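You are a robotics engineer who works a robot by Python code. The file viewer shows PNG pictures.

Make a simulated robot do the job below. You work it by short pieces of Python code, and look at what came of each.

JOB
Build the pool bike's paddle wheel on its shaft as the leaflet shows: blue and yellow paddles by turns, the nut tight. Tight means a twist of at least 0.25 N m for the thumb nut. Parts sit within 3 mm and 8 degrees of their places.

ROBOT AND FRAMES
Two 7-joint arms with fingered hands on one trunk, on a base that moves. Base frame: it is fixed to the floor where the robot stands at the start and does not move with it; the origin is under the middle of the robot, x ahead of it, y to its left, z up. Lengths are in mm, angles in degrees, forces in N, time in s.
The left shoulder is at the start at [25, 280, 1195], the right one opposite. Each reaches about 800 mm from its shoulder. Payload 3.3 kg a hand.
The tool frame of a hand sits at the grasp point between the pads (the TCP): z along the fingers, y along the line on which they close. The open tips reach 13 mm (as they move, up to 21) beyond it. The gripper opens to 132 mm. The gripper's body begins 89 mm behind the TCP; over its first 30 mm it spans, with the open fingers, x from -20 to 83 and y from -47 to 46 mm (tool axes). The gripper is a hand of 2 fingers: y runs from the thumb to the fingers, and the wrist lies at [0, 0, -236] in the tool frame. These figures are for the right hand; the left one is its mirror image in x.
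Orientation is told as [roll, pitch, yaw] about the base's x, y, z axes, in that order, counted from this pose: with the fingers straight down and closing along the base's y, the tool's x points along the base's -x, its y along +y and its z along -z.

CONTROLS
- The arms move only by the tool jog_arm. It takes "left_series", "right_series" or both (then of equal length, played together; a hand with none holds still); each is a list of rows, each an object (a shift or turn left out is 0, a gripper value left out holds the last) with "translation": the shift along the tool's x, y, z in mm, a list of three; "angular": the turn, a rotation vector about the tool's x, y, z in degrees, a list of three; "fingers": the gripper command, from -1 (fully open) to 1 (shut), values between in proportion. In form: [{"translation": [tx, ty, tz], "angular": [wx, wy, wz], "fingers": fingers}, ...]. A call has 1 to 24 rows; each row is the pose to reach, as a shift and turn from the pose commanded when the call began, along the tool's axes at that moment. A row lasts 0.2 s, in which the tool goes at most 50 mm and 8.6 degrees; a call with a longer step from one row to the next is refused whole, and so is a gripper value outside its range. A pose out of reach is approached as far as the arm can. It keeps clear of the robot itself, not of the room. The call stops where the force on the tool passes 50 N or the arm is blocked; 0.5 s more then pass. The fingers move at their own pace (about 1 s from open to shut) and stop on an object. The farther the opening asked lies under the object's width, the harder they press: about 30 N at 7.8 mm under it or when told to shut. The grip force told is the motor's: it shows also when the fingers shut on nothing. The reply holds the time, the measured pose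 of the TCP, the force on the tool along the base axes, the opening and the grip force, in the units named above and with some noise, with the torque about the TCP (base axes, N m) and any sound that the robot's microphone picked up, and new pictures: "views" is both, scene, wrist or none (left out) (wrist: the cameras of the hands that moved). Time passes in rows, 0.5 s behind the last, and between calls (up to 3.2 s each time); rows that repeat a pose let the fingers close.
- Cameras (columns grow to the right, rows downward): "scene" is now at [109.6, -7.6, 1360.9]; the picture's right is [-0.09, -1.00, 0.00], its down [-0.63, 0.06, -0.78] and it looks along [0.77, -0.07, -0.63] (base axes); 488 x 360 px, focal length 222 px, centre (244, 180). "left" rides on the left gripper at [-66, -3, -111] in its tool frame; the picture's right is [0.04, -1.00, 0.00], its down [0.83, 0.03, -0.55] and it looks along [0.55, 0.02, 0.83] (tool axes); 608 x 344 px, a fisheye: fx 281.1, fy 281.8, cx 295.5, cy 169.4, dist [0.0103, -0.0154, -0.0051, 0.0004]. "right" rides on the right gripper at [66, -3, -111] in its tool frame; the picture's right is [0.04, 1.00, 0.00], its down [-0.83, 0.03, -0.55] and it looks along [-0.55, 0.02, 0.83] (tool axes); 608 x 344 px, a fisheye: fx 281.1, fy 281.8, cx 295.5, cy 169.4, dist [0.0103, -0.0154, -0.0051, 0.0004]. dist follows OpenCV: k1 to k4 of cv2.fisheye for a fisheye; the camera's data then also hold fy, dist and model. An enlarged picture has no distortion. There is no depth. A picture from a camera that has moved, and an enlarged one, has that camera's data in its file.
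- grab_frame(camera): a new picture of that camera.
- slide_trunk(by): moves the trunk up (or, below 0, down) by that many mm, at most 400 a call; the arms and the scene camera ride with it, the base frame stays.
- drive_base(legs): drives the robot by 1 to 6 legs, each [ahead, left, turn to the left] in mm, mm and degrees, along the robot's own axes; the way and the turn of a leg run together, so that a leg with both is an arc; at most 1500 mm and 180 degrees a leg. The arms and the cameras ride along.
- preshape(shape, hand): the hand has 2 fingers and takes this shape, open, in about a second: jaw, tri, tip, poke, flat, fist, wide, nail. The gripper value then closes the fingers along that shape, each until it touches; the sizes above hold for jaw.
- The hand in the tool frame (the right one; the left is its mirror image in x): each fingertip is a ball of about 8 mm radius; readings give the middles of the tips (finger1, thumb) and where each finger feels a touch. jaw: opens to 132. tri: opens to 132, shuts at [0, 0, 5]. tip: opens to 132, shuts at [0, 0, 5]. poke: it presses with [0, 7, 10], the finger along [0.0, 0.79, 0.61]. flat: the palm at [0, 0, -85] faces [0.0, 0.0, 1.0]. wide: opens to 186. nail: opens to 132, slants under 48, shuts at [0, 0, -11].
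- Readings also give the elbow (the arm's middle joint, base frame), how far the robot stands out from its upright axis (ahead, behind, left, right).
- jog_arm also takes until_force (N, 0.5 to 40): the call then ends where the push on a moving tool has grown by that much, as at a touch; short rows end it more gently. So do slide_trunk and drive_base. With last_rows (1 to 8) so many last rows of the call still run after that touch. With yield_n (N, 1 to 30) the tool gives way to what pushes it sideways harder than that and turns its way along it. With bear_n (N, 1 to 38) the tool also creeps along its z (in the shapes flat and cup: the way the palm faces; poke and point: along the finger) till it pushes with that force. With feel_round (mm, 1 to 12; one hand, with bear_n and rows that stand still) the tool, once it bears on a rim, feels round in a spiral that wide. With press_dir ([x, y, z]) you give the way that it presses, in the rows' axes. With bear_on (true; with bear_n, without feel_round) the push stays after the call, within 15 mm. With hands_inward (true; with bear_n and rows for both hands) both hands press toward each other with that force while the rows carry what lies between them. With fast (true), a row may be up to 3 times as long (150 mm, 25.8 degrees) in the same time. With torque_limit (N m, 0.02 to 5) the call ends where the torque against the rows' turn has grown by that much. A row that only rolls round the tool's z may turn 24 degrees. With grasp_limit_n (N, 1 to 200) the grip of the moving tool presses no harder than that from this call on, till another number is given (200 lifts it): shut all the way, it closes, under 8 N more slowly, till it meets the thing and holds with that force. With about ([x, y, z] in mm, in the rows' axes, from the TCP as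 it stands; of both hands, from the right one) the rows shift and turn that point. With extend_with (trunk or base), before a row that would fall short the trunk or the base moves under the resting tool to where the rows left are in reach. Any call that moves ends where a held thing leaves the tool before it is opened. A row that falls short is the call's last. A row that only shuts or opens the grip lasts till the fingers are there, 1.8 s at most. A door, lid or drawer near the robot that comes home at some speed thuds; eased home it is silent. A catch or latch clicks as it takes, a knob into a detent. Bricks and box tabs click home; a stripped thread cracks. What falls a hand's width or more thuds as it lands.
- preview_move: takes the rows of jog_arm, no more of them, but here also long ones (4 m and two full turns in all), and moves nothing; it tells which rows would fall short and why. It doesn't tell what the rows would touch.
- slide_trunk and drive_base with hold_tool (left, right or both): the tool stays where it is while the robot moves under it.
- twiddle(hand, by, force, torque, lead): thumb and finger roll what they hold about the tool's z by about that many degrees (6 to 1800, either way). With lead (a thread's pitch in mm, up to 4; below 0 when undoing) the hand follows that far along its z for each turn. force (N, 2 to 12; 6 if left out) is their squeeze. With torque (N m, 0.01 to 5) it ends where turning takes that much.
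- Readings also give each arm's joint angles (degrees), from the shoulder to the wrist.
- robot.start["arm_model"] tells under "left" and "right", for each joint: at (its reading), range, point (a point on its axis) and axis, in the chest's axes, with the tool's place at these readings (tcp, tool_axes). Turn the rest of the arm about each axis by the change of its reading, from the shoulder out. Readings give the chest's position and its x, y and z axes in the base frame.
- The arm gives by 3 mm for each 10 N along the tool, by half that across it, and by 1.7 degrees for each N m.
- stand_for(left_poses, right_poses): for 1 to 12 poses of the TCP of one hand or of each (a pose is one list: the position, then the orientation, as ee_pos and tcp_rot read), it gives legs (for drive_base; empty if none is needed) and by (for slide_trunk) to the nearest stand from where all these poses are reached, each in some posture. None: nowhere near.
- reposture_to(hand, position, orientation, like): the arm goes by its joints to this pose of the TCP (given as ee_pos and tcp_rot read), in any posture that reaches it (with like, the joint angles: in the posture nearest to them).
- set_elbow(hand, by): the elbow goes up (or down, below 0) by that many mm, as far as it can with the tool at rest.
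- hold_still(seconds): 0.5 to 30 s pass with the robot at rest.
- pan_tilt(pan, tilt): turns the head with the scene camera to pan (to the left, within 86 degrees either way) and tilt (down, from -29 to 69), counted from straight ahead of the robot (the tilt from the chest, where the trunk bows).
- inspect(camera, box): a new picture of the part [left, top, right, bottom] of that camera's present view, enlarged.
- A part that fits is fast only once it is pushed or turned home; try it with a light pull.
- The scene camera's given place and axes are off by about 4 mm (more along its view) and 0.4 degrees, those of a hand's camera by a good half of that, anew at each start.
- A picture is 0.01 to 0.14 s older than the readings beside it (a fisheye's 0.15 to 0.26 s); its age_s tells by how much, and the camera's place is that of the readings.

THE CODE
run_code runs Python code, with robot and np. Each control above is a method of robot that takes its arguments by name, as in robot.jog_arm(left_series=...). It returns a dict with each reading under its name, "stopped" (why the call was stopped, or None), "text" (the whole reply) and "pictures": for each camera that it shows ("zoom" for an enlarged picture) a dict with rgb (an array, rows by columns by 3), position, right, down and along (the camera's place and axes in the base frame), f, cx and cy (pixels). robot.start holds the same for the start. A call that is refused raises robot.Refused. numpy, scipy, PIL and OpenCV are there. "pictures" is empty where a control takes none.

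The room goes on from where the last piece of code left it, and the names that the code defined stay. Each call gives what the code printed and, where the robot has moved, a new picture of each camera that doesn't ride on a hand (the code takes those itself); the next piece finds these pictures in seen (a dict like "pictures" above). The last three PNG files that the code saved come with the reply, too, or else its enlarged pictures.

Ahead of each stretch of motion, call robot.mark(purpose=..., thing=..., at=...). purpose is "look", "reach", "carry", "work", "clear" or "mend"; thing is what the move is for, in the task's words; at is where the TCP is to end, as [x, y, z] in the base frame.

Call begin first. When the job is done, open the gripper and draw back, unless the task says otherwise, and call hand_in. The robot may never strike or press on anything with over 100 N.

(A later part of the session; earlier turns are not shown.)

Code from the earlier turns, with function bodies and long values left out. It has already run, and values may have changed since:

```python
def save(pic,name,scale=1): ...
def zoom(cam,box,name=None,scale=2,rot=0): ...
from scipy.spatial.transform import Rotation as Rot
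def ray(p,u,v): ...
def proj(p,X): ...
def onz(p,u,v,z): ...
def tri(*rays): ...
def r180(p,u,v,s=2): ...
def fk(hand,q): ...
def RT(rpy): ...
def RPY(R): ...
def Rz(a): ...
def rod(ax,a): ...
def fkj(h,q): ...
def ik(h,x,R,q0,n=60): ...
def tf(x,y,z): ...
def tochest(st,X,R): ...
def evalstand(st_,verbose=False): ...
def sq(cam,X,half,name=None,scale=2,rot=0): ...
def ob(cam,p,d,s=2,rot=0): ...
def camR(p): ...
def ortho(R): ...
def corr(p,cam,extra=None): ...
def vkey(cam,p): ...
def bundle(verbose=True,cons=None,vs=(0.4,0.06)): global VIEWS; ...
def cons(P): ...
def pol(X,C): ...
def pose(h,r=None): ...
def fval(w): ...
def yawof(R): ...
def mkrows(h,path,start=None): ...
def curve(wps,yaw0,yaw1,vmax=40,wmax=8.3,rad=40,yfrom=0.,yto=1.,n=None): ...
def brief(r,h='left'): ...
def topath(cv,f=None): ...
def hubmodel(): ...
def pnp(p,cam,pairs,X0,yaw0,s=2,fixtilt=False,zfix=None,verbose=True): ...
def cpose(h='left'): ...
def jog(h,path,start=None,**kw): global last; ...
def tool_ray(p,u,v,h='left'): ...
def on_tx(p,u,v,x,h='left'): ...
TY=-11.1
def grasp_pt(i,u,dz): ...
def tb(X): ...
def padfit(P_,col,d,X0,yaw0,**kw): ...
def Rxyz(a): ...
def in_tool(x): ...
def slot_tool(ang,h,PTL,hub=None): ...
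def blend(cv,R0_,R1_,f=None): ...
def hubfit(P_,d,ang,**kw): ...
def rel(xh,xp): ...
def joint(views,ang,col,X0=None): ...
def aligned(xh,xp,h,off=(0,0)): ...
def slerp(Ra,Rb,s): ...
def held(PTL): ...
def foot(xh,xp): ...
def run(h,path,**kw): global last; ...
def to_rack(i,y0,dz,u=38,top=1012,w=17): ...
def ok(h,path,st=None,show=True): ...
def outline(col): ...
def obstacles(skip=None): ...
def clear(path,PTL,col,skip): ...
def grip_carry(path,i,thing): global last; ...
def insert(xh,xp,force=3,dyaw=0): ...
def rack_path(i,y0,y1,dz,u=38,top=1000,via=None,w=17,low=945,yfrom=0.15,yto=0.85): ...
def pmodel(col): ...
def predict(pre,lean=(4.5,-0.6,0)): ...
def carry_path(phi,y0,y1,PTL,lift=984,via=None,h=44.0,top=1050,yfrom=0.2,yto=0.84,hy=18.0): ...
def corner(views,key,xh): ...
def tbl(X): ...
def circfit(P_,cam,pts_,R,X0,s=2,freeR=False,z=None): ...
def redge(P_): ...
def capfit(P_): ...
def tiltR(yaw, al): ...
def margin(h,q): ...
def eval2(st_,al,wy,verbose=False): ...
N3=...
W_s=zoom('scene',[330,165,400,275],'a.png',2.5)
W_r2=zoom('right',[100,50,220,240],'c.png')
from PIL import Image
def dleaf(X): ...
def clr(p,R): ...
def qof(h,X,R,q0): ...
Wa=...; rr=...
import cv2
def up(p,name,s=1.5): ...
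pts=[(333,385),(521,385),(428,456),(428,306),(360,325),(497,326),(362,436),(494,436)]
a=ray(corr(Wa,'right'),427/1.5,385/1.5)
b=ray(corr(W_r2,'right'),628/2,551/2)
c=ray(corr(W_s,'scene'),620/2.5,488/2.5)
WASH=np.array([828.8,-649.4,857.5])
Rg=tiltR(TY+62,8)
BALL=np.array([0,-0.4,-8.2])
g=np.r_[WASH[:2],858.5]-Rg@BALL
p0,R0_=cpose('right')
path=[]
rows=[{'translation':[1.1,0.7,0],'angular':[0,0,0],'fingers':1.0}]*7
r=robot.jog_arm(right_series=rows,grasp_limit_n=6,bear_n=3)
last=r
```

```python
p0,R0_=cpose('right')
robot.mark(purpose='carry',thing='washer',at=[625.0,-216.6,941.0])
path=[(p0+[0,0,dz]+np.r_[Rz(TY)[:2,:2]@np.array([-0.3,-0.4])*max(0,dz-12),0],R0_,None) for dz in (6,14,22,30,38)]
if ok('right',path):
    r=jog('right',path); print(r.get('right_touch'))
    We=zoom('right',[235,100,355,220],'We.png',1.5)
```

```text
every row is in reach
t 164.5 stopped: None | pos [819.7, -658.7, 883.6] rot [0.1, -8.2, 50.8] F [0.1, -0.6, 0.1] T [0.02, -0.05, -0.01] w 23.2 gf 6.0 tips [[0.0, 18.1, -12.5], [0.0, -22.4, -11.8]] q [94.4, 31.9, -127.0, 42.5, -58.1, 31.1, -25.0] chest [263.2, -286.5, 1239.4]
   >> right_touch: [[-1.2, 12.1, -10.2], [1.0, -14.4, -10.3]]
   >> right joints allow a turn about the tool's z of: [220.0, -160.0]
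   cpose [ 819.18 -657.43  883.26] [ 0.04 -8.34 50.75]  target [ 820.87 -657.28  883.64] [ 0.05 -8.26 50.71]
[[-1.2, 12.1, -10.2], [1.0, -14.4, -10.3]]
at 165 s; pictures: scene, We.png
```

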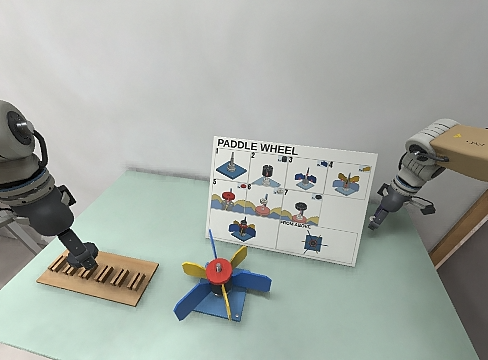

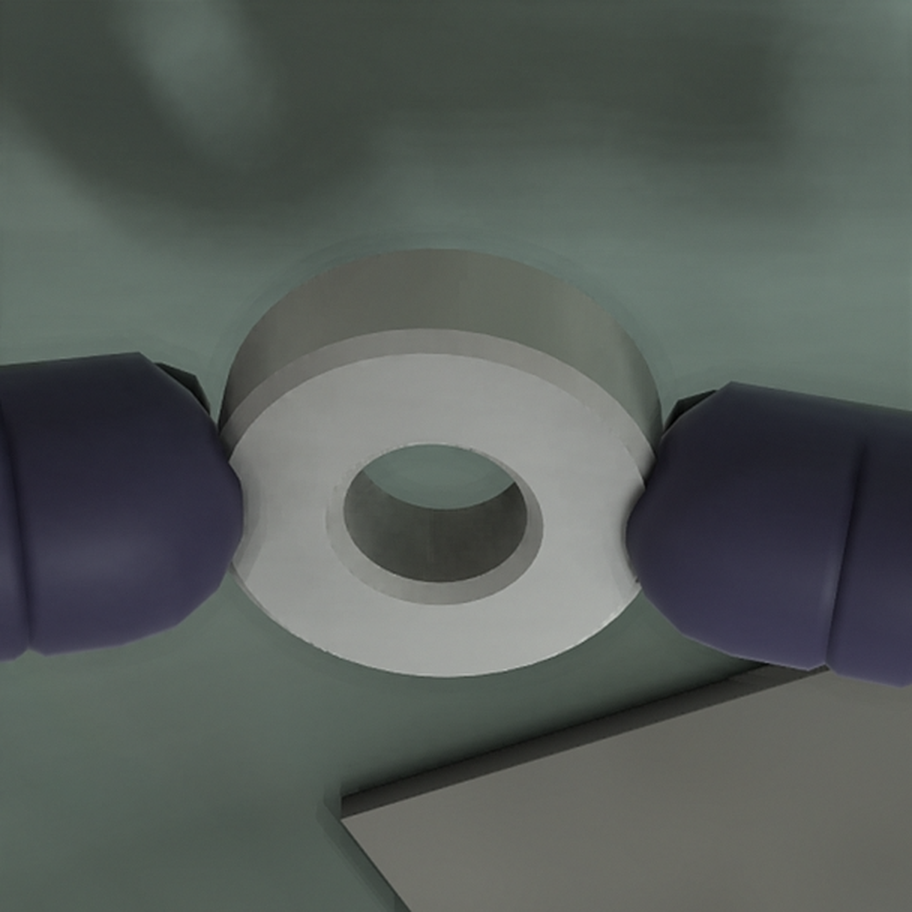

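```python
p0,R0_=cpose('right')
Rw=R0_.copy()
pts=[(440,353),(350,371),(540,377),(445,677),(580,638),(360,666),(520,666),(300,640)]
c=circfit(We,'right',pts,13,p0+[0,0,11],s=1.5)
pin=[(344,513),(527,517),(436,444),(436,582)]
c2=circfit(We,'right',pin,5.5,p0+[0,0,10],s=1.5,freeR=True,z=c[2]-1)
WT=R0_.T@(c[:3]-p0); print('washer top centre in tool',WT, R0_.T@(np.r_[c2[:2],c[2]]-p0))
Rp=Rz(TY+90-yawof(R0_))@R0_
tgt=np.array([625.0,-216.8,963.8+10+8])-Rp@WT
cv=curve([p0,tf(110,-425,950),tf(-5,-190,1005),tgt+[0,0,22],tgt],yawof(R0_),yawof(Rp),vmax=44,rad=[110,90,22],yfrom=0.1,yto=0.8)
path=[(p,Rz(y-yawof(R0_))@R0_,None) for p,y in cv]; path+=[path[-1]]*2
print(len(path),[float(clr(p,R)[0]) for p,R,f in path]); print([tuple(tbl(p).round()) for p,R,f in path][-9:])
if ok('right',path) and abs(WT[2]+11)<4:
    r=run('right',path); print(r.get('right_touch'))
    Wf=zoom('right',[235,100,355,220],'Wf.png',1.5)
    Wfs=sq('scene',[625,-216.6,968],22,'Wfs.png',2)
    Wfl=sq('left',[625,-216.6,968],45,'Wfl.png',1.5)
```

```text
circle [ 820.27 -659.02  892.82   13.  ] rms 0.08
circle [ 820.28 -659.2   893.26    5.58] rms 0.01
washer top centre in tool [-0.86 -1.84 -9.55] [-0.73 -1.96 -9.56]
21 [34.0, 37.9, 44.6, 55.3, 67.9, 70.5, 67.0, 71.9, 88.1, 107.4, 124.2, 136.1, 142.8, 144.9, 143.7, 142.4, 141.2, 137.2, 128.8, 128.8, 128.8]
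[(np.float64(-1.0), np.float64(-154.0), np.float64(1001.0)), (np.float64(-3.0), np.float64(-117.0), np.float64(1001.0)), (np.float64(-3.0), np.float64(-83.0), np.float64(999.0)), (np.float64(-3.0), np.float64(-52.0), np.float64(997.0)), (np.float64(-2.0), np.float64(-25.0), np.float64(996.0)), (np.float64(-2.0), np.float64(-5.0), np.float64(989.0)), (np.float64(-2.0), np.float64(0.0), np.float64(972.0)), (np.float64(-2.0), np.float64(0.0), np.float64(972.0)), (np.float64(-2.0), np.float64(0.0), np.float64(972.0))]
every row is in reach
t 169.7 stopped: None | pos [624.2, -216.6, 973.4] rot [0.2, -8.2, 78.8] F [0.0, -0.7, -0.5] T [0.02, 0.01, -0.01] w 20.4 gf 5.6 tips [[0.3, 16.6, -10.9], [-0.2, -20.3, -11.9]] q [108.8, -9.5, -107.0, 81.5, -64.5, 17.5, 21.5] chest [261.7, -283.4, 1240.6]
   >> right_mean force: [-0.01, -0.02, -0.15]
   >> right_touch: [[-1.1, 12.2, -6.0], [1.2, -15.0, -3.6]]
   >> right joints allow a turn about the tool's z of: [160.0, -110.0]
   cpose [ 623.27 -216.33  972.02] [ 0.18 -8.17 78.79]  target [ 623.29 -215.92  972.23] [ 0.04 -8.34 78.9 ]
[[-1.1, 12.2, -6.0], [1.2, -15.0, -3.6]]
at 170 s; pictures: scene, Wf.png, Wfs.png, Wfl.png
```

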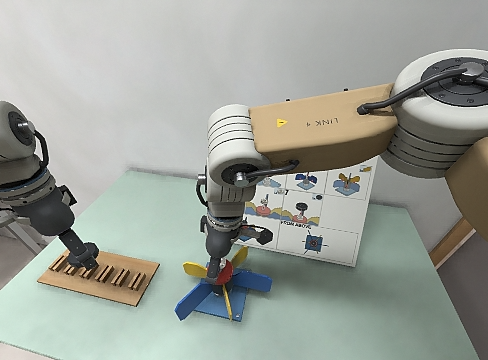

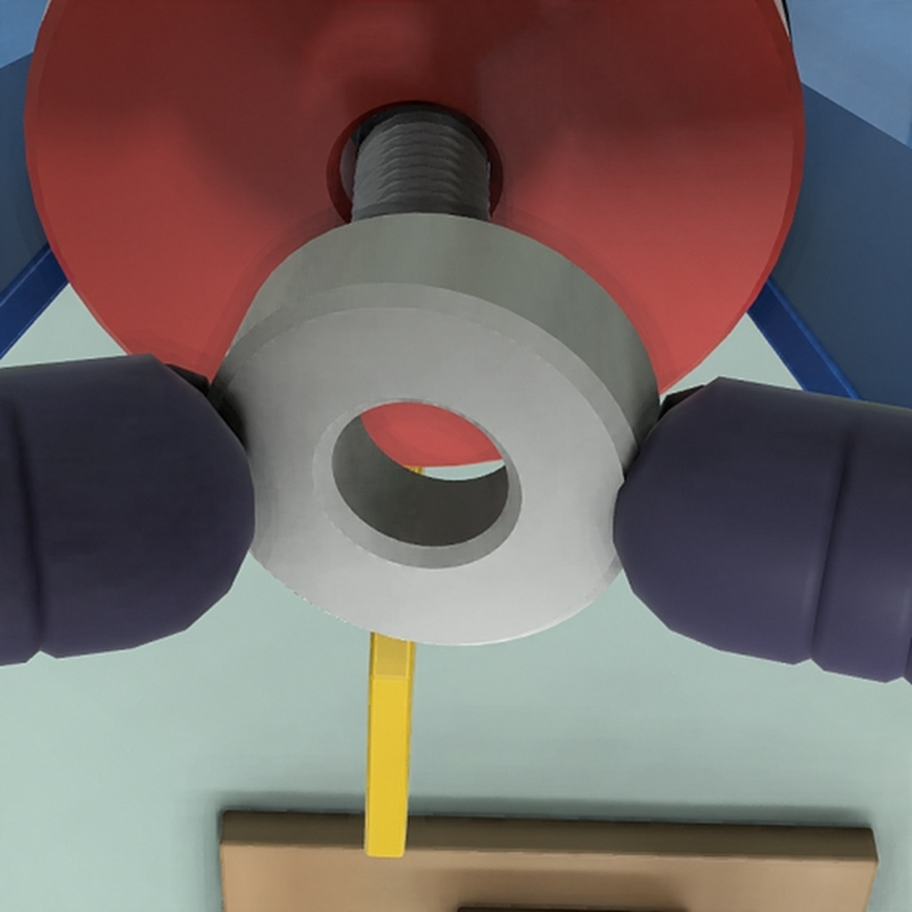

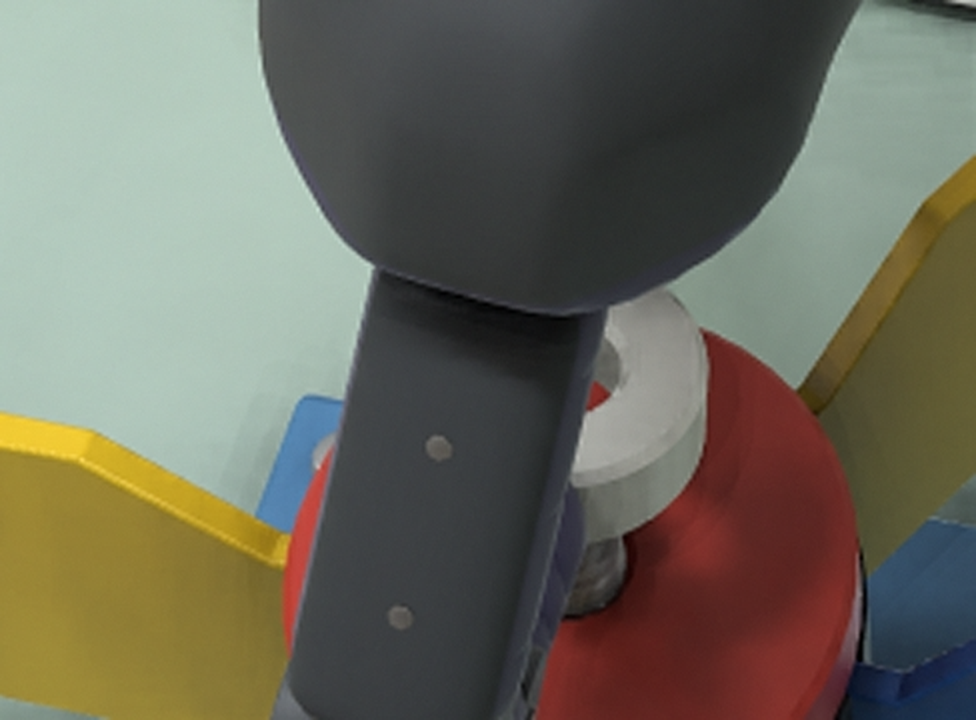

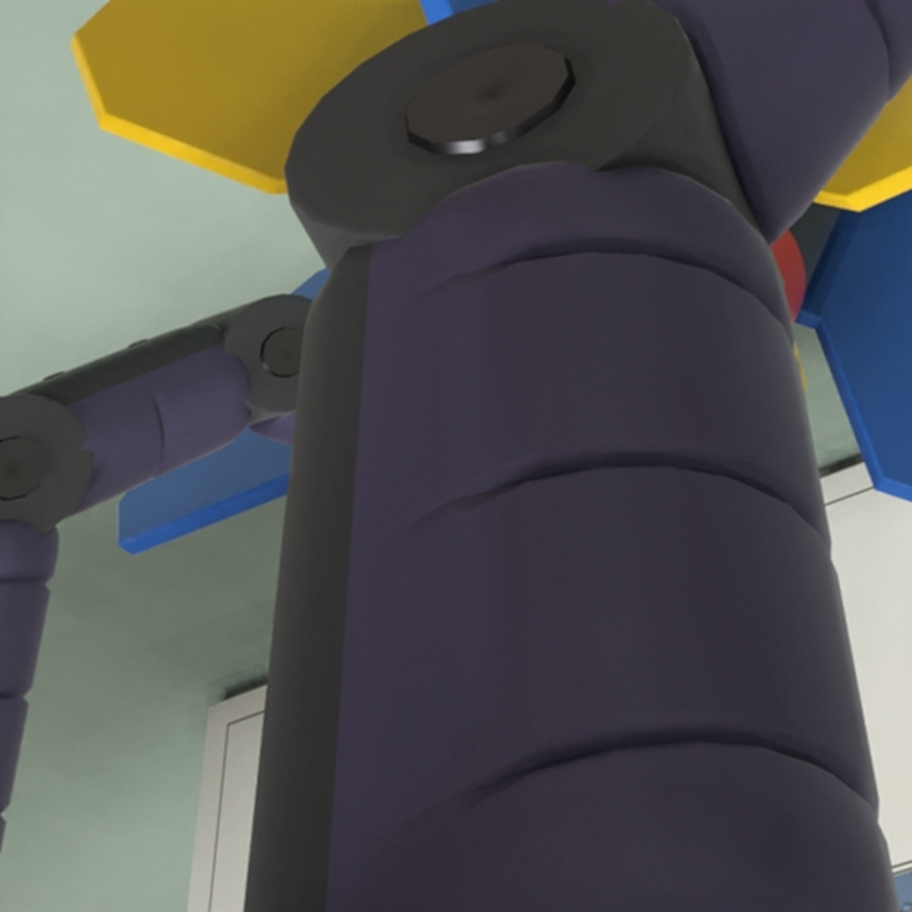

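```python
from scipy.optimize import least_squares
from scipy.ndimage import map_coordinates, gaussian_filter
def cylres(pc,x,groups,s):
    C=x[:3]; Rr=Rot.from_rotvec([x[3],x[4],0],degrees=True).as_matrix(); n=Rr[:,2]; res=[]
    for (rad,h,pts) in groups:
        for u,v in pts:
            o,d=ray(pc,u/s,v/s); Cc=C+n*h; t=(Cc-o)@n/(d@n); res.append(np.linalg.norm(o+d*t-Cc)-rad)
    return np.array(res)
def cylfit(P_,cam,groups,x0,s=1.5):
    pc=corr(P_,cam); so=least_squares(lambda x:cylres(pc,x,groups,s),x0,loss='soft_l1',f_scale=0.1)
    print('fit',so.x,'rms',np.sqrt(np.mean(so.fun**2)).round(3)); return so.x
def drawc(P_,cam,items,name,s=1.5):
    pc=corr(P_,cam); im=np.array(Image.fromarray(P_['rgb']).resize((int(P_['rgb'].shape[1]*s),int(P_['rgb'].shape[0]*s)),Image.LANCZOS))
    for x,circs,col in items:
        C=x[:3]; Rr=Rot.from_rotvec([x[3],x[4],0],degrees=True).as_matrix()
        for rad,h in circs:
            for a in np.radians(np.arange(0,360,6)):
                u,v=proj(pc,C+Rr@[rad*np.cos(a),rad*np.sin(a),h]); cv2.circle(im,(int(round(u*s)),int(round(v*s))),1,col,-1)
    Image.fromarray(im).save(name)
G=[(13,0,[(400,308),(330,322),(270,365),(480,322),(550,365),(595,420),(460,645),(560,625),(380,635),(300,595)]),
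   (14,-1,[(400,284),(300,310),(240,365),(500,303),(580,360)]),
   (14,-9,[(420,212),(330,227),(270,272),(520,232),(600,285)]),
   (5.5,-1,[(332,463),(507,480),(430,547),(370,527),(480,533)]),
   (6.5,0,[(313,470),(521,493),(430,568)]),
   (5.5,-9,[(457,480),(400,462),(362,415)])]
xw=cylfit(Wf,'right',G,np.array([625,-216.6,979,0,0.]))
Wg=zoom('right',[215,50,365,200],None)
up(Wg,'Wg.png')
drawc(Wf,'right',[(xw,[(13,0),(14,-1),(14,-9),(5.5,-1),(6.5,0),(5.5,-9)],(0,255,0)),(np.array([625,-216.6,942.6,0,0]),[(6.5,0),(5,0),(5,20),(29,0)],(0,255,255))],'Wfo.png')
print(cpose('right')[0])
```

```text
fit [ 626.23 -217.76  978.28    3.95    8.84] rms 0.358
[ 623.27 -216.33  972.02]
at 170 s; pictures: Wg.png, Wfo.png
```

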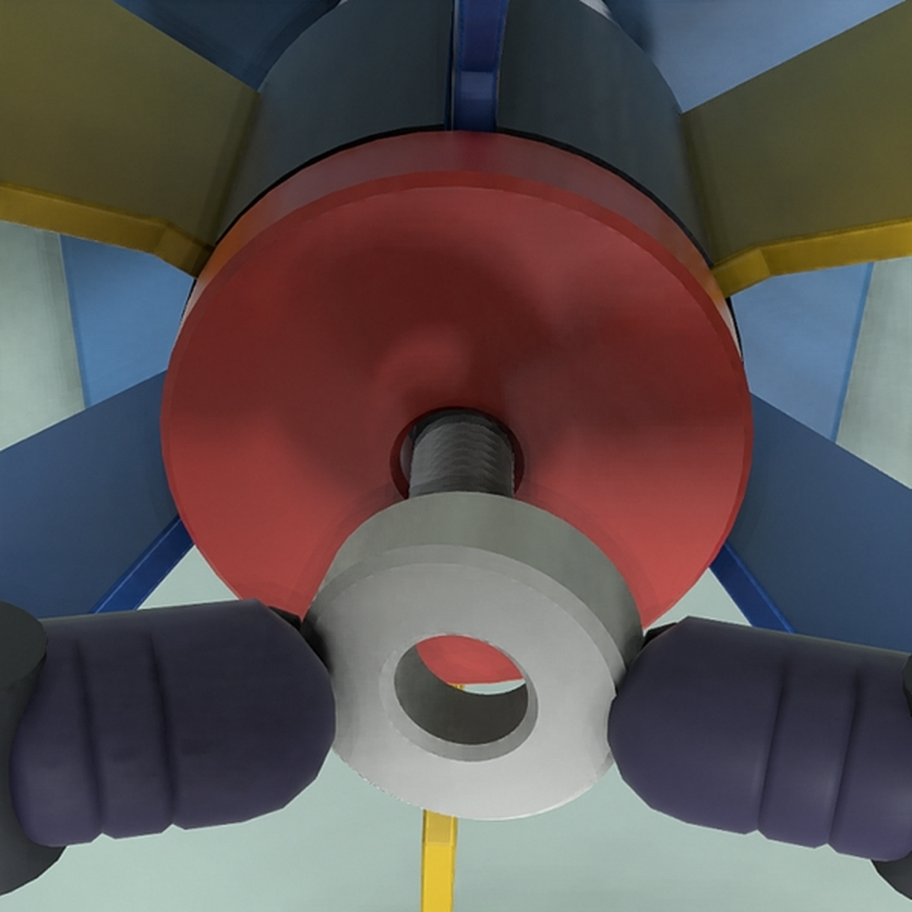

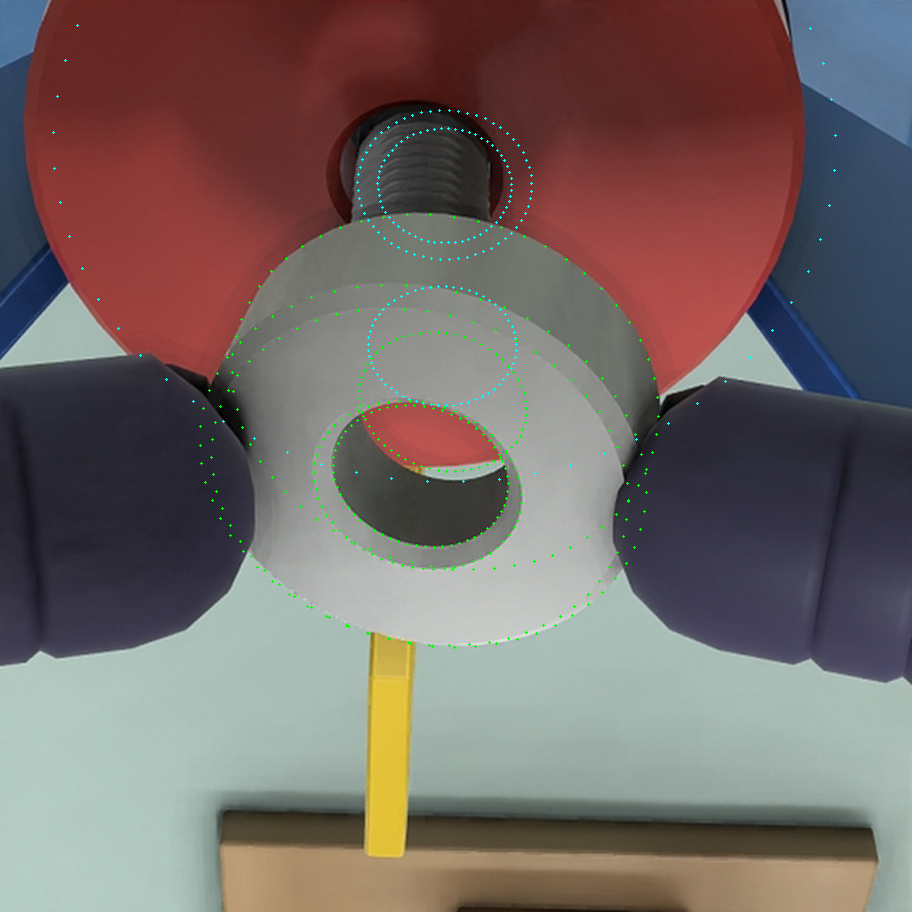

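```python
def edges(P_,cam,x,rad,h,a0,a1,step=6,w=3.0):
    pc=corr(P_,cam); g=gaussian_filter(P_['rgb'].astype(float),(0.8,0.8,0))
    C=x[:3]; Rr=Rot.from_rotvec([x[3],x[4],0],degrees=True).as_matrix(); out=[]
    # angle 0 = toward the camera, positive counter-clockwise from above
    b=np.arctan2(*(pc['position'][:2]-C[:2])[::-1])
    for a in np.radians(np.arange(a0,a1+.1,step))+b:
        f=lambda a:np.array(proj(pc,C+Rr@[rad*np.cos(a),rad*np.sin(a),h]))
        q=f(a); t=f(a+.01)-f(a-.01); t/=np.linalg.norm(t); n=np.array([t[1],-t[0]])
        ss=np.arange(-w-1,w+1.01,.25); val=0
        for k in (-2,-1,0,1,2):
            Q=q[None]+ss[:,None]*n+k*t
            val=val+np.stack([map_coordinates(g[...,c],[Q[:,1]-.5,Q[:,0]-.5],order=1) for c in range(3)],1)
        d=np.linalg.norm(np.gradient(val,axis=0),axis=1); d[:4]=0; d[-4:]=0
        k=int(np.argmax(d))
        if 4<k<len(ss)-5: out.append(tuple(q+ss[k]*n))
    return out
# heights of the bottom edges from the level washer
pcE=corr(We,'right'); xE=np.array([820.27,-659.05,892.82,0,0])
for rad,pts in ((14,[(440,249),(350,265),(270,318),(540,272),(620,335)]),(5.5,[(447,509),(400,497),(365,471),(500,497)]),(14,[(440,328),(340,349),(540,353)])):
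    so=least_squares(lambda h:cylres(pcE,xE,[(rad,h[0],pts)],1.5),[-8.]); print(rad,so.x,so.fun)
hb_o,hb_i=-8.6,-8.0
x=xw.copy()
G2=[(13,0,[(400,308),(330,322),(270,365),(480,322),(550,365),(595,420),(460,645),(560,625),(380,635),(300,595)]),
   (14,-1,[(400,284),(300,310),(240,365),(500,303),(580,360)]),
   (5.5,-1,[(332,463),(507,480),(430,547),(370,527),(480,533)]),
   (6.5,0,[(313,470),(521,493),(430,568)])]
x=cylfit(Wf,'right',G2,x)
pc=corr(Wf,'right')
for rad,pts in ((14,[(420,212),(330,227),(270,272),(520,232),(600,285)]),(5.5,[(457,480),(400,462),(362,415)])):
    so=least_squares(lambda h:cylres(pc,x,[(rad,h[0],pts)],1.5),[-8.]); print(rad,so.x,so.fun)
# cap and shaft in the same camera
cc=circfit(Wg,'right',[(161,420),(752,440),(460,171),(300,210),(620,215),(195,540),(712,565),(240,597),(660,615)],29,np.array([625,-216.6,941.8]),s=1.5)
circfit(Wg,'right',[(161,420),(752,440),(460,171),(300,210),(620,215),(195,540),(712,565),(240,597),(660,615)],29,np.array([625,-216.6,941.8]),s=1.5,freeR=True,z=941.8)
circfit(Wf,'right',[(327,180),(503,180),(415,100),(355,120),(478,122)],6.5,np.array([625,-216.6,942.6]),s=1.5,freeR=True,z=942.6)
for (u,v) in ((352,205),(491,205)): print(onz(pc,u/1.5,v/1.5,946))
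```

```text
14 [-8.71] [ 0.24  0.07 -0.29  0.03 -0.31]
5.5 [-7.96] [ 0.05 -0.33 -0.23  0.47]
14 [-0.87] [ 0.26 -0.14 -0.14]
fit [ 626.82 -213.53  973.18    8.23    8.53] rms 0.279
14 [-11.54] [-0.05  0.67  1.05 -0.29 -0.21]
5.5 [-9.12] [-0.06 -0.11  0.37]
circle [ 627.04 -217.34  941.02   29.  ] rms 0.11
circle [ 626.94 -217.81  941.8    28.83] rms 0.11
circle [ 627.02 -217.67  942.6     6.57] rms 0.03
[ 631.58 -218.18  946.  ]
[ 621.5  -216.63  946.  ]
at 170 s; pictures: none, as the robot has not moved
```

```python
def autofit(P_,cam,x,spec,ws=(6,4,2.5,2),free=(),fixtilt=False):
    pc=corr(P_,cam); spec=[list(s) for s in spec]
    for w in ws:
        E=[edges(P_,cam,x,s[0],s[1],s[2],s[3],w=w) for s in spec]
        def f(p):
            xx=p[:5].copy(); sp=[list(s) for s in spec]
            for k,(idx,j) in enumerate(free):
                for i in idx: sp[i][j]=p[5+k]
            r=cylres(pc,xx,[(s[0],s[1],e) for s,e in zip(sp,E)],1.0)
            return np.r_[r,xx[3:5]*(10 if fixtilt else 0)]
        so=least_squares(f,np.r_[x,[spec[idx[0]][j] for idx,j in free]],loss='cauchy',f_scale=0.06)
        x=so.x[:5]
        for k,(idx,j) in enumerate(free):
            for i in idx: spec[i][j]=so.x[5+k]
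    print('x',so.x,'med',np.median(np.abs(so.fun)).round(3),[len(e) for e in E]); return x,spec
SP=[(13,0,-60,60),(13,0,135,225),(14,-1,-60,60),(14,-8.7,-65,65),(5.5,-1,70,290),(6.5,0,70,290),(5.5,-8,125,235)]
xE2,SPe=autofit(We,'right',xE.copy(),SP,free=[((3,),1),((6,),1),((4,6),0),((5,),0),((2,4),1)])
xE3,SPe=autofit(We,'right',xE.copy(),SP,free=[((3,),1),((6,),1),((4,6),0),((5,),0),((2,4),1)],fixtilt=True)
xf,_=autofit(Wf,'right',xw.copy(),SPe,ws=(8,6,4,3,2.5,2))
xg,_=autofit(Wg,'right',xf.copy(),SPe,ws=(3,2.5,2))
drawc(Wf,'right',[(xf,[(s[0],s[1]) for s in SPe],(0,255,0)),(np.array([626.6,-217.5,942.6,0,0]),[(5,0),(5,20)],(0,255,255))],'Wfo.png')
```

```text
x [ 820.34 -659.22  892.86    1.54    1.67   -9.     -8.01    5.58    6.57   -1.01] med 0.003 [21, 15, 21, 22, 37, 36, 19]
x [ 819.73 -659.82  893.74    0.      0.     -8.58   -7.88    5.54    6.56   -0.94] med 0.055 [14, 13, 13, 21, 37, 35, 13]
x [ 626.16 -218.3   978.81    3.75   10.68] med 0.027 [21, 13, 20, 22, 37, 36, 19]
x [ 626.17 -218.28  978.76    3.81   10.7 ] med 0.032 [21, 15, 19, 22, 37, 37, 19]
at 170 s; pictures: Wfo.png
```

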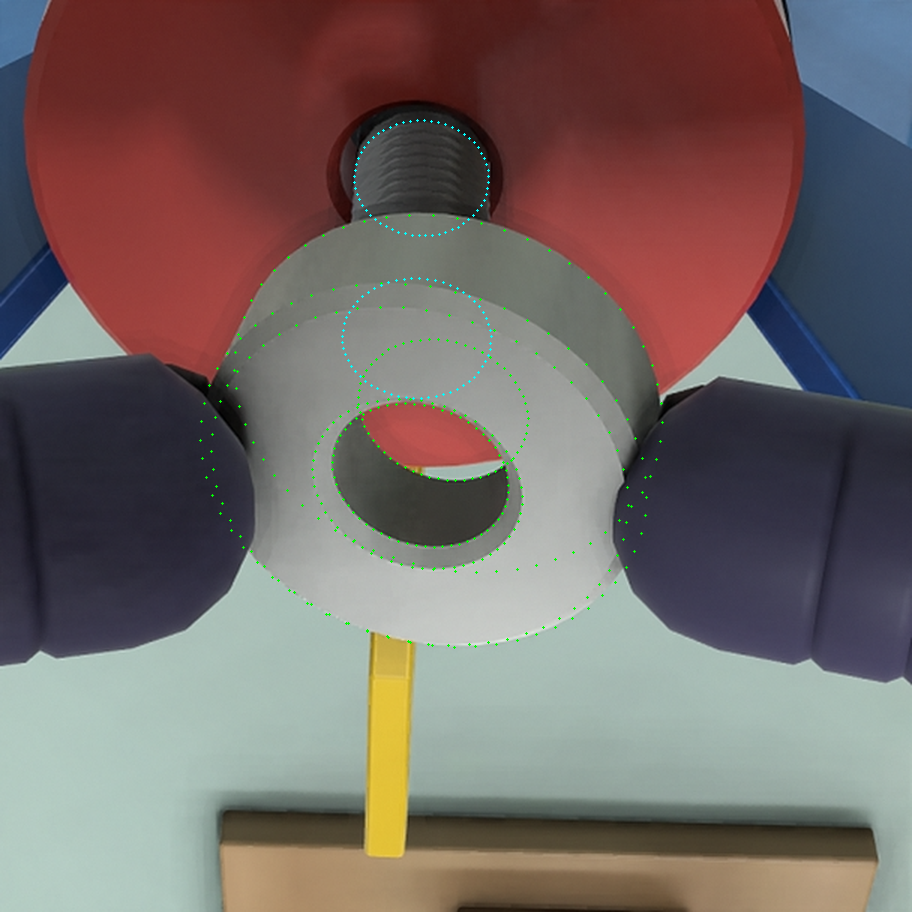

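```python
p0,R0_=cpose('right')
Rt=Rot.from_rotvec([xf[3],xf[4],0],degrees=True); n=Rt.as_matrix()[:,2]
B0=xf[:3]-9*n                      # centre of the washer's underside
SH=np.array([626.6,-217.5]); TIP=963.4
print('bottom',B0)
path=[]
for s,dz in ((.3,6),(.7,5),(1,4),(1,3),(1,1.5),(1,0),(1,-2),(1,-5),(1,-9),(1,-14),(1,-18),(1,-20.5),(1,-22.5),(1,-24)):
    Q=Rot.from_rotvec(-s*Rt.as_rotvec()).as_matrix()
    B=np.r_[B0[:2]+(SH-B0[:2])*s,TIP+dz]
    path.append((B+Q@(p0-B0),Q@R0_,None))
robot.mark(purpose='carry',thing='washer',at=[float(x) for x in path[-2][0]])
if ok('right',path):
    r=jog('right',path,until_force=2.5); print(r.get('right_touch'))
    Wh=zoom('right',[225,80,365,220],'Wh.png',1.5)
    Whs=sq('scene',[625,-216.6,955],22,'Whs.png',2)
```

```text
bottom [ 624.49 -217.71  969.99]
every row is in reach
t 172.9 stopped: stopped in row 13 (right hand): the force on the tool changed by as much as was asked; the commanded pose now lies on the row's line, as far along as the tool got | pos [625.9, -215.0, 946.6] rot [-11.2, -6.4, 80.4] F [-0.4, -0.3, 0.8] T [-0.02, 0.0, -0.01] w 20.5 gf 5.9 tips [[0.3, 16.6, -10.9], [-0.2, -20.3, -11.9]] q [108.0, -15.5, -110.0, 85.8, -66.1, 5.1, 28.7] chest [261.3, -283.3, 1240.6]
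   >> right_touch: [[0.7, 13.5, -5.5], [0.3, -15.3, -4.4]]
   >> right joints allow a turn about the tool's z of: [150.0, -10.0]
   >> stopped in row 13 (right hand): the force on the tool changed by as much as was asked; the commanded pose now lies on the row's line, as far along as the tool got
   cpose [ 625.5  -214.67  945.64] [-11.26  -6.41  80.35]  target [ 625.04 -215.99  941.08] [-11.09  -6.43  80.23]
[[0.7, 13.5, -5.5], [0.3, -15.3, -4.4]]
at 173 s; pictures: scene, Wh.png, Whs.png
```

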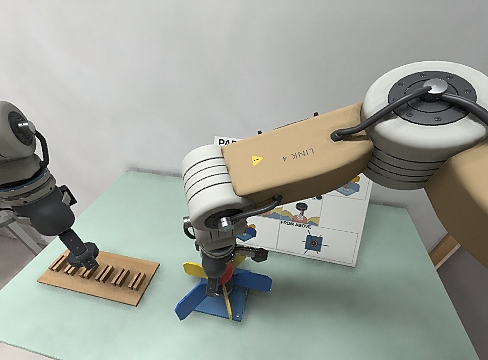

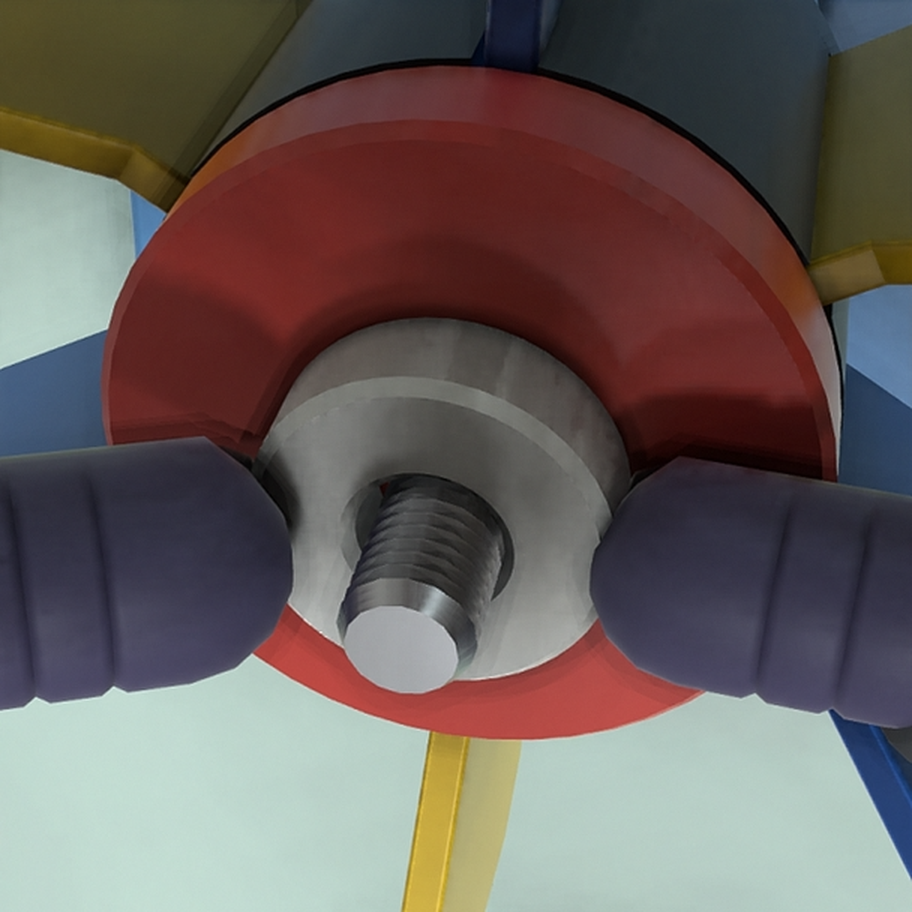

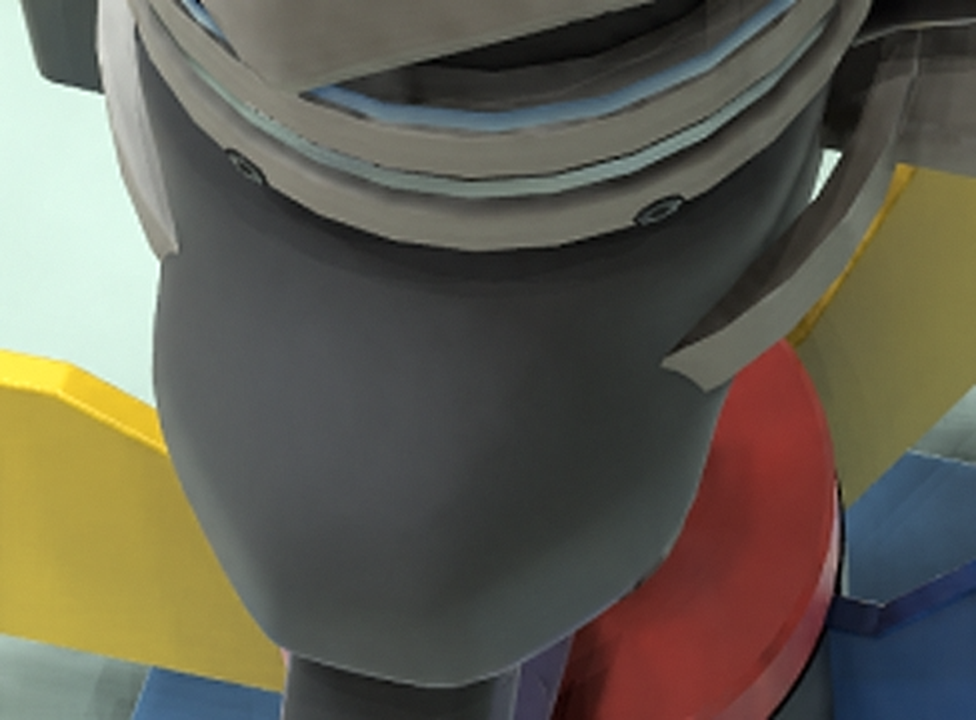

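```python
xh,_=autofit(Wh,'right',np.array([626.6,-217.5,951.5,0,0.]),[s for s in SPe[:4] if s[2]<0],ws=(10,8,6,4,3,2))
p0,R0_=cpose('right')
Rk=tiltR(TY+85,10); pk=tf(-20,-235,990)
pre=[(p0+[0,0,0.5],R0_,fval(30)),(p0+[0,0,2.5],R0_,fval(40)),(p0+[0,0,7],R0_,fval(44))]
cv=curve([pre[-1][0],p0+[0,0,58],pk+[0,0,10],pk],0,0,vmax=42,rad=[30,10])
n_=len(cv)
path=pre+[(p,slerp(R0_,Rk,min(1,(k+1)/(n_*0.7))),fval(44)) for k,(p,y) in enumerate(cv)]
print(len(path),[tuple(int(v) for v in tbl(p).round()) for p,R,f in path],min(float(clr(p,R)[0]) for p,R,f in path))
if ok('right',path):
    robot.mark(purpose='clear',thing='washer',at=[float(x) for x in pk])
    r=run('right',path)
    Wi=sq('right',[625,-216.6,950],40,'Wi.png',1.5)
    Wis=sq('scene',[625,-216.6,950],22,'Wis.png',2)
```

```text
x [ 623.   -224.94  966.66   12.74   -6.03] med 0.023 [19, 11, 16]
12 [(0, 2, 946), (0, 2, 948), (0, 2, 953), (0, 2, 972), (-1, -8, 998), (-4, -41, 1003), (-7, -80, 1002), (-10, -120, 1002), (-14, -159, 1001), (-16, -193, 1001), (-19, -222, 1000), (-20, -235, 990)] 122.4
every row is in reach
t 177.1 stopped: None | pos [559.6, -444.4, 989.6] rot [0.2, -10.1, 74.0] F [-0.7, -0.3, -0.8] T [-0.04, 0.01, -0.01] w 42.3 gf 0.0 tips [[0.0, 29.9, -11.4], [-0.6, -31.5, -11.2]] q [112.6, 38.1, -102.8, 139.0, -69.1, 6.3, 33.8] chest [261.9, -285.0, 1242.3]
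   >> right joints allow a turn about the tool's z of: [140.0, -200.0]
   cpose [ 559.98 -444.79  990.44] [ 0.16 -9.99 73.9 ]  target [ 560.13 -443.35  990.  ] [  0.  -10.   73.9]
at 177 s; pictures: scene, Wi.png, Wis.png
```

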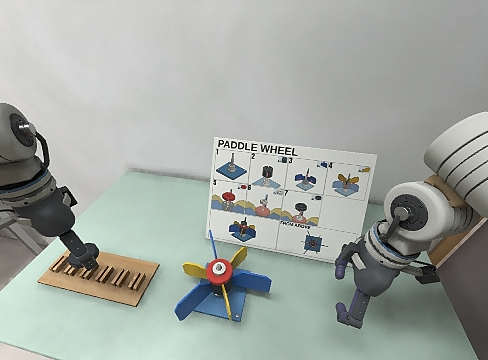

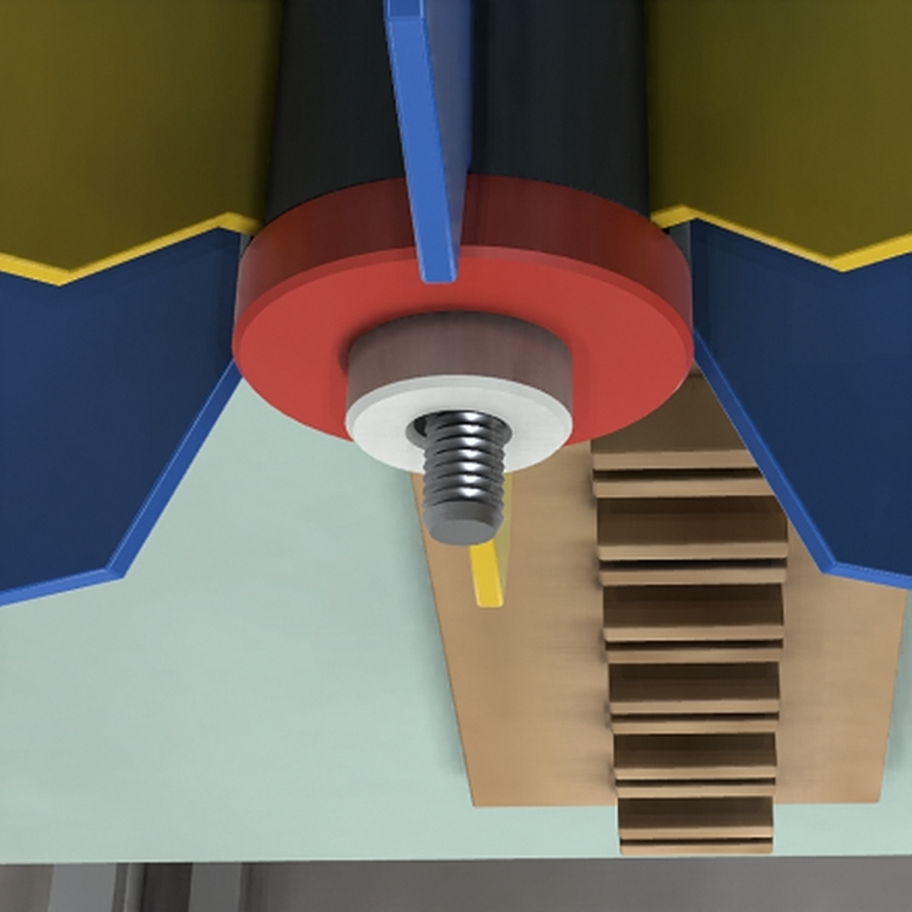

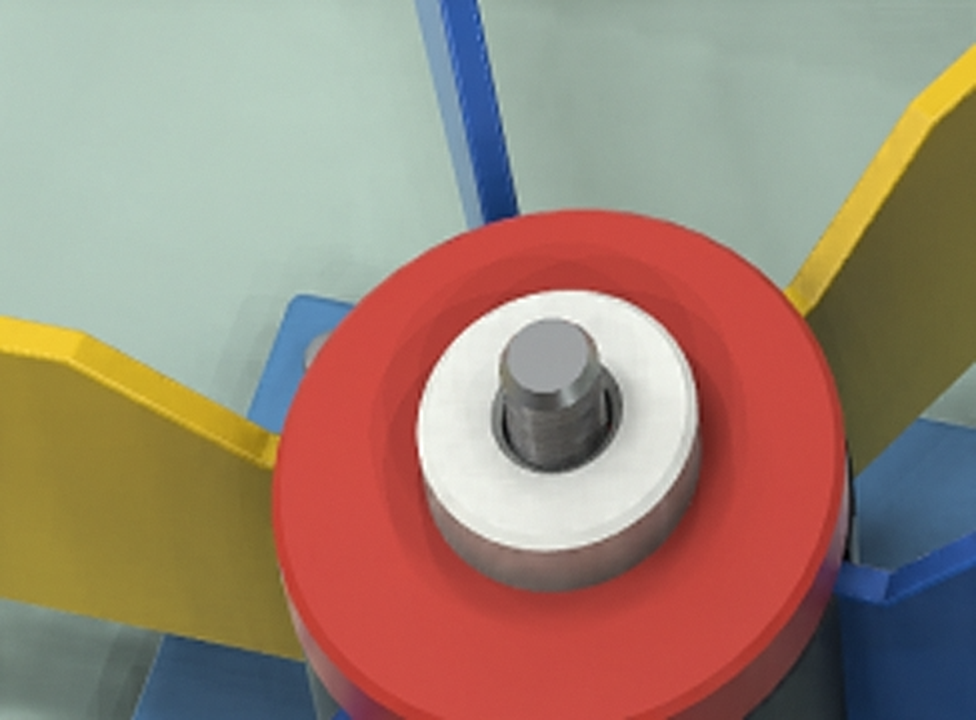

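```python
pl,Rl=cpose('left'); print(pl,RPY(Rl)); brief(last,'left'); print(last.get('left_touch'))
N4=zoom('left',[215,70,385,240],'N4.png',1)
N4r=sq('right',pl-[0,0,8],28,'N4r.png',1.5,rot=180)
N4s=sq('scene',pl-[0,0,8],25,'N4s.png',2)
print(N4['rgb'].shape,N3['rgb'].shape)
```

```text
[ 592.64   20.32 1053.65] [ -0.26   0.14 143.26]
t 177.1 stopped: None | pos [593.6, 20.5, 1053.5] rot [-0.2, 0.2, 143.1] F [-0.6, 0.7, -0.8] T [0.0, -0.03, -0.01] w 40.2 gf 15.4 tips [[0.0, 28.3, 4.5], [-0.2, -25.6, 3.8]] q [122.6, 37.0, -107.8, 110.5, -83.0, 23.6, 28.0] chest [261.9, -285.0, 1242.3]
   >> left_touch: [[0.4, 24.3, 5.3], [0.5, -20.7, 4.4]]
   >> right joints allow a turn about the tool's z of: [140.0, -200.0]
[[0.4, 24.3, 5.3], [0.5, -20.7, 4.4]]
Traceback (most recent call last):
  File "code111", line 3, in <module>
    N4r=sq('right',pl-[0,0,8],28,'N4r.png',1.5,rot=180)
  File "code16", line 7, in sq
    return zoom(cam,box,name,scale,rot)
  File "code3", line 3, in zoom
    r=robot.inspect(camera=cam, box=box)
Refused: 347 is not a number from 0 to 344
at 177 s; pictures: N4.png
```

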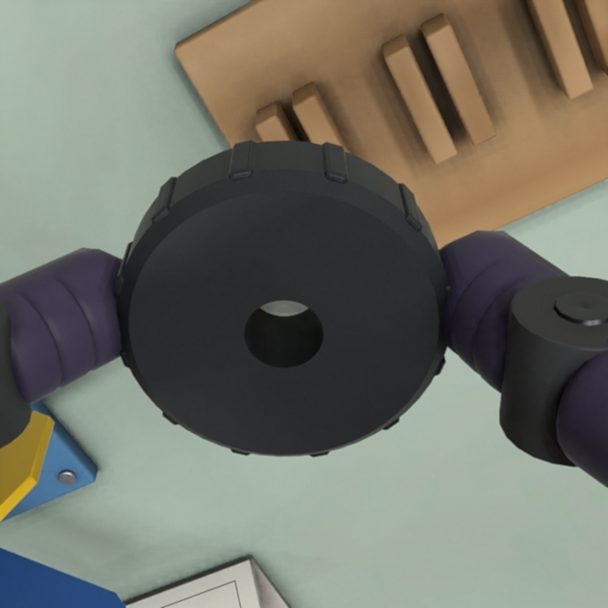

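```python
N5=zoom('left',[235,100,355,220],None)
im=(255*(N5['rgb']/255.)**0.55).astype(np.uint8); Image.fromarray(im).resize((912,912),Image.LANCZOS).save('N5.png')
pc=corr(N5,'left')
x0=np.r_[pl+Rl@[0,1.7,0],0,0]
drawc(dict(N5,rgb=im),'left',[(x0,[(21.15,0),(23.15,-2),(5.4,0),(23.15,-12),(5.4,-14)],(0,255,0))],'N5o.png')
N4s=sq('scene',pl-[0,0,8],25,'N4s.png',2)
```

```text
at 177 s; pictures: N5.png, N5o.png, N4s.png
```

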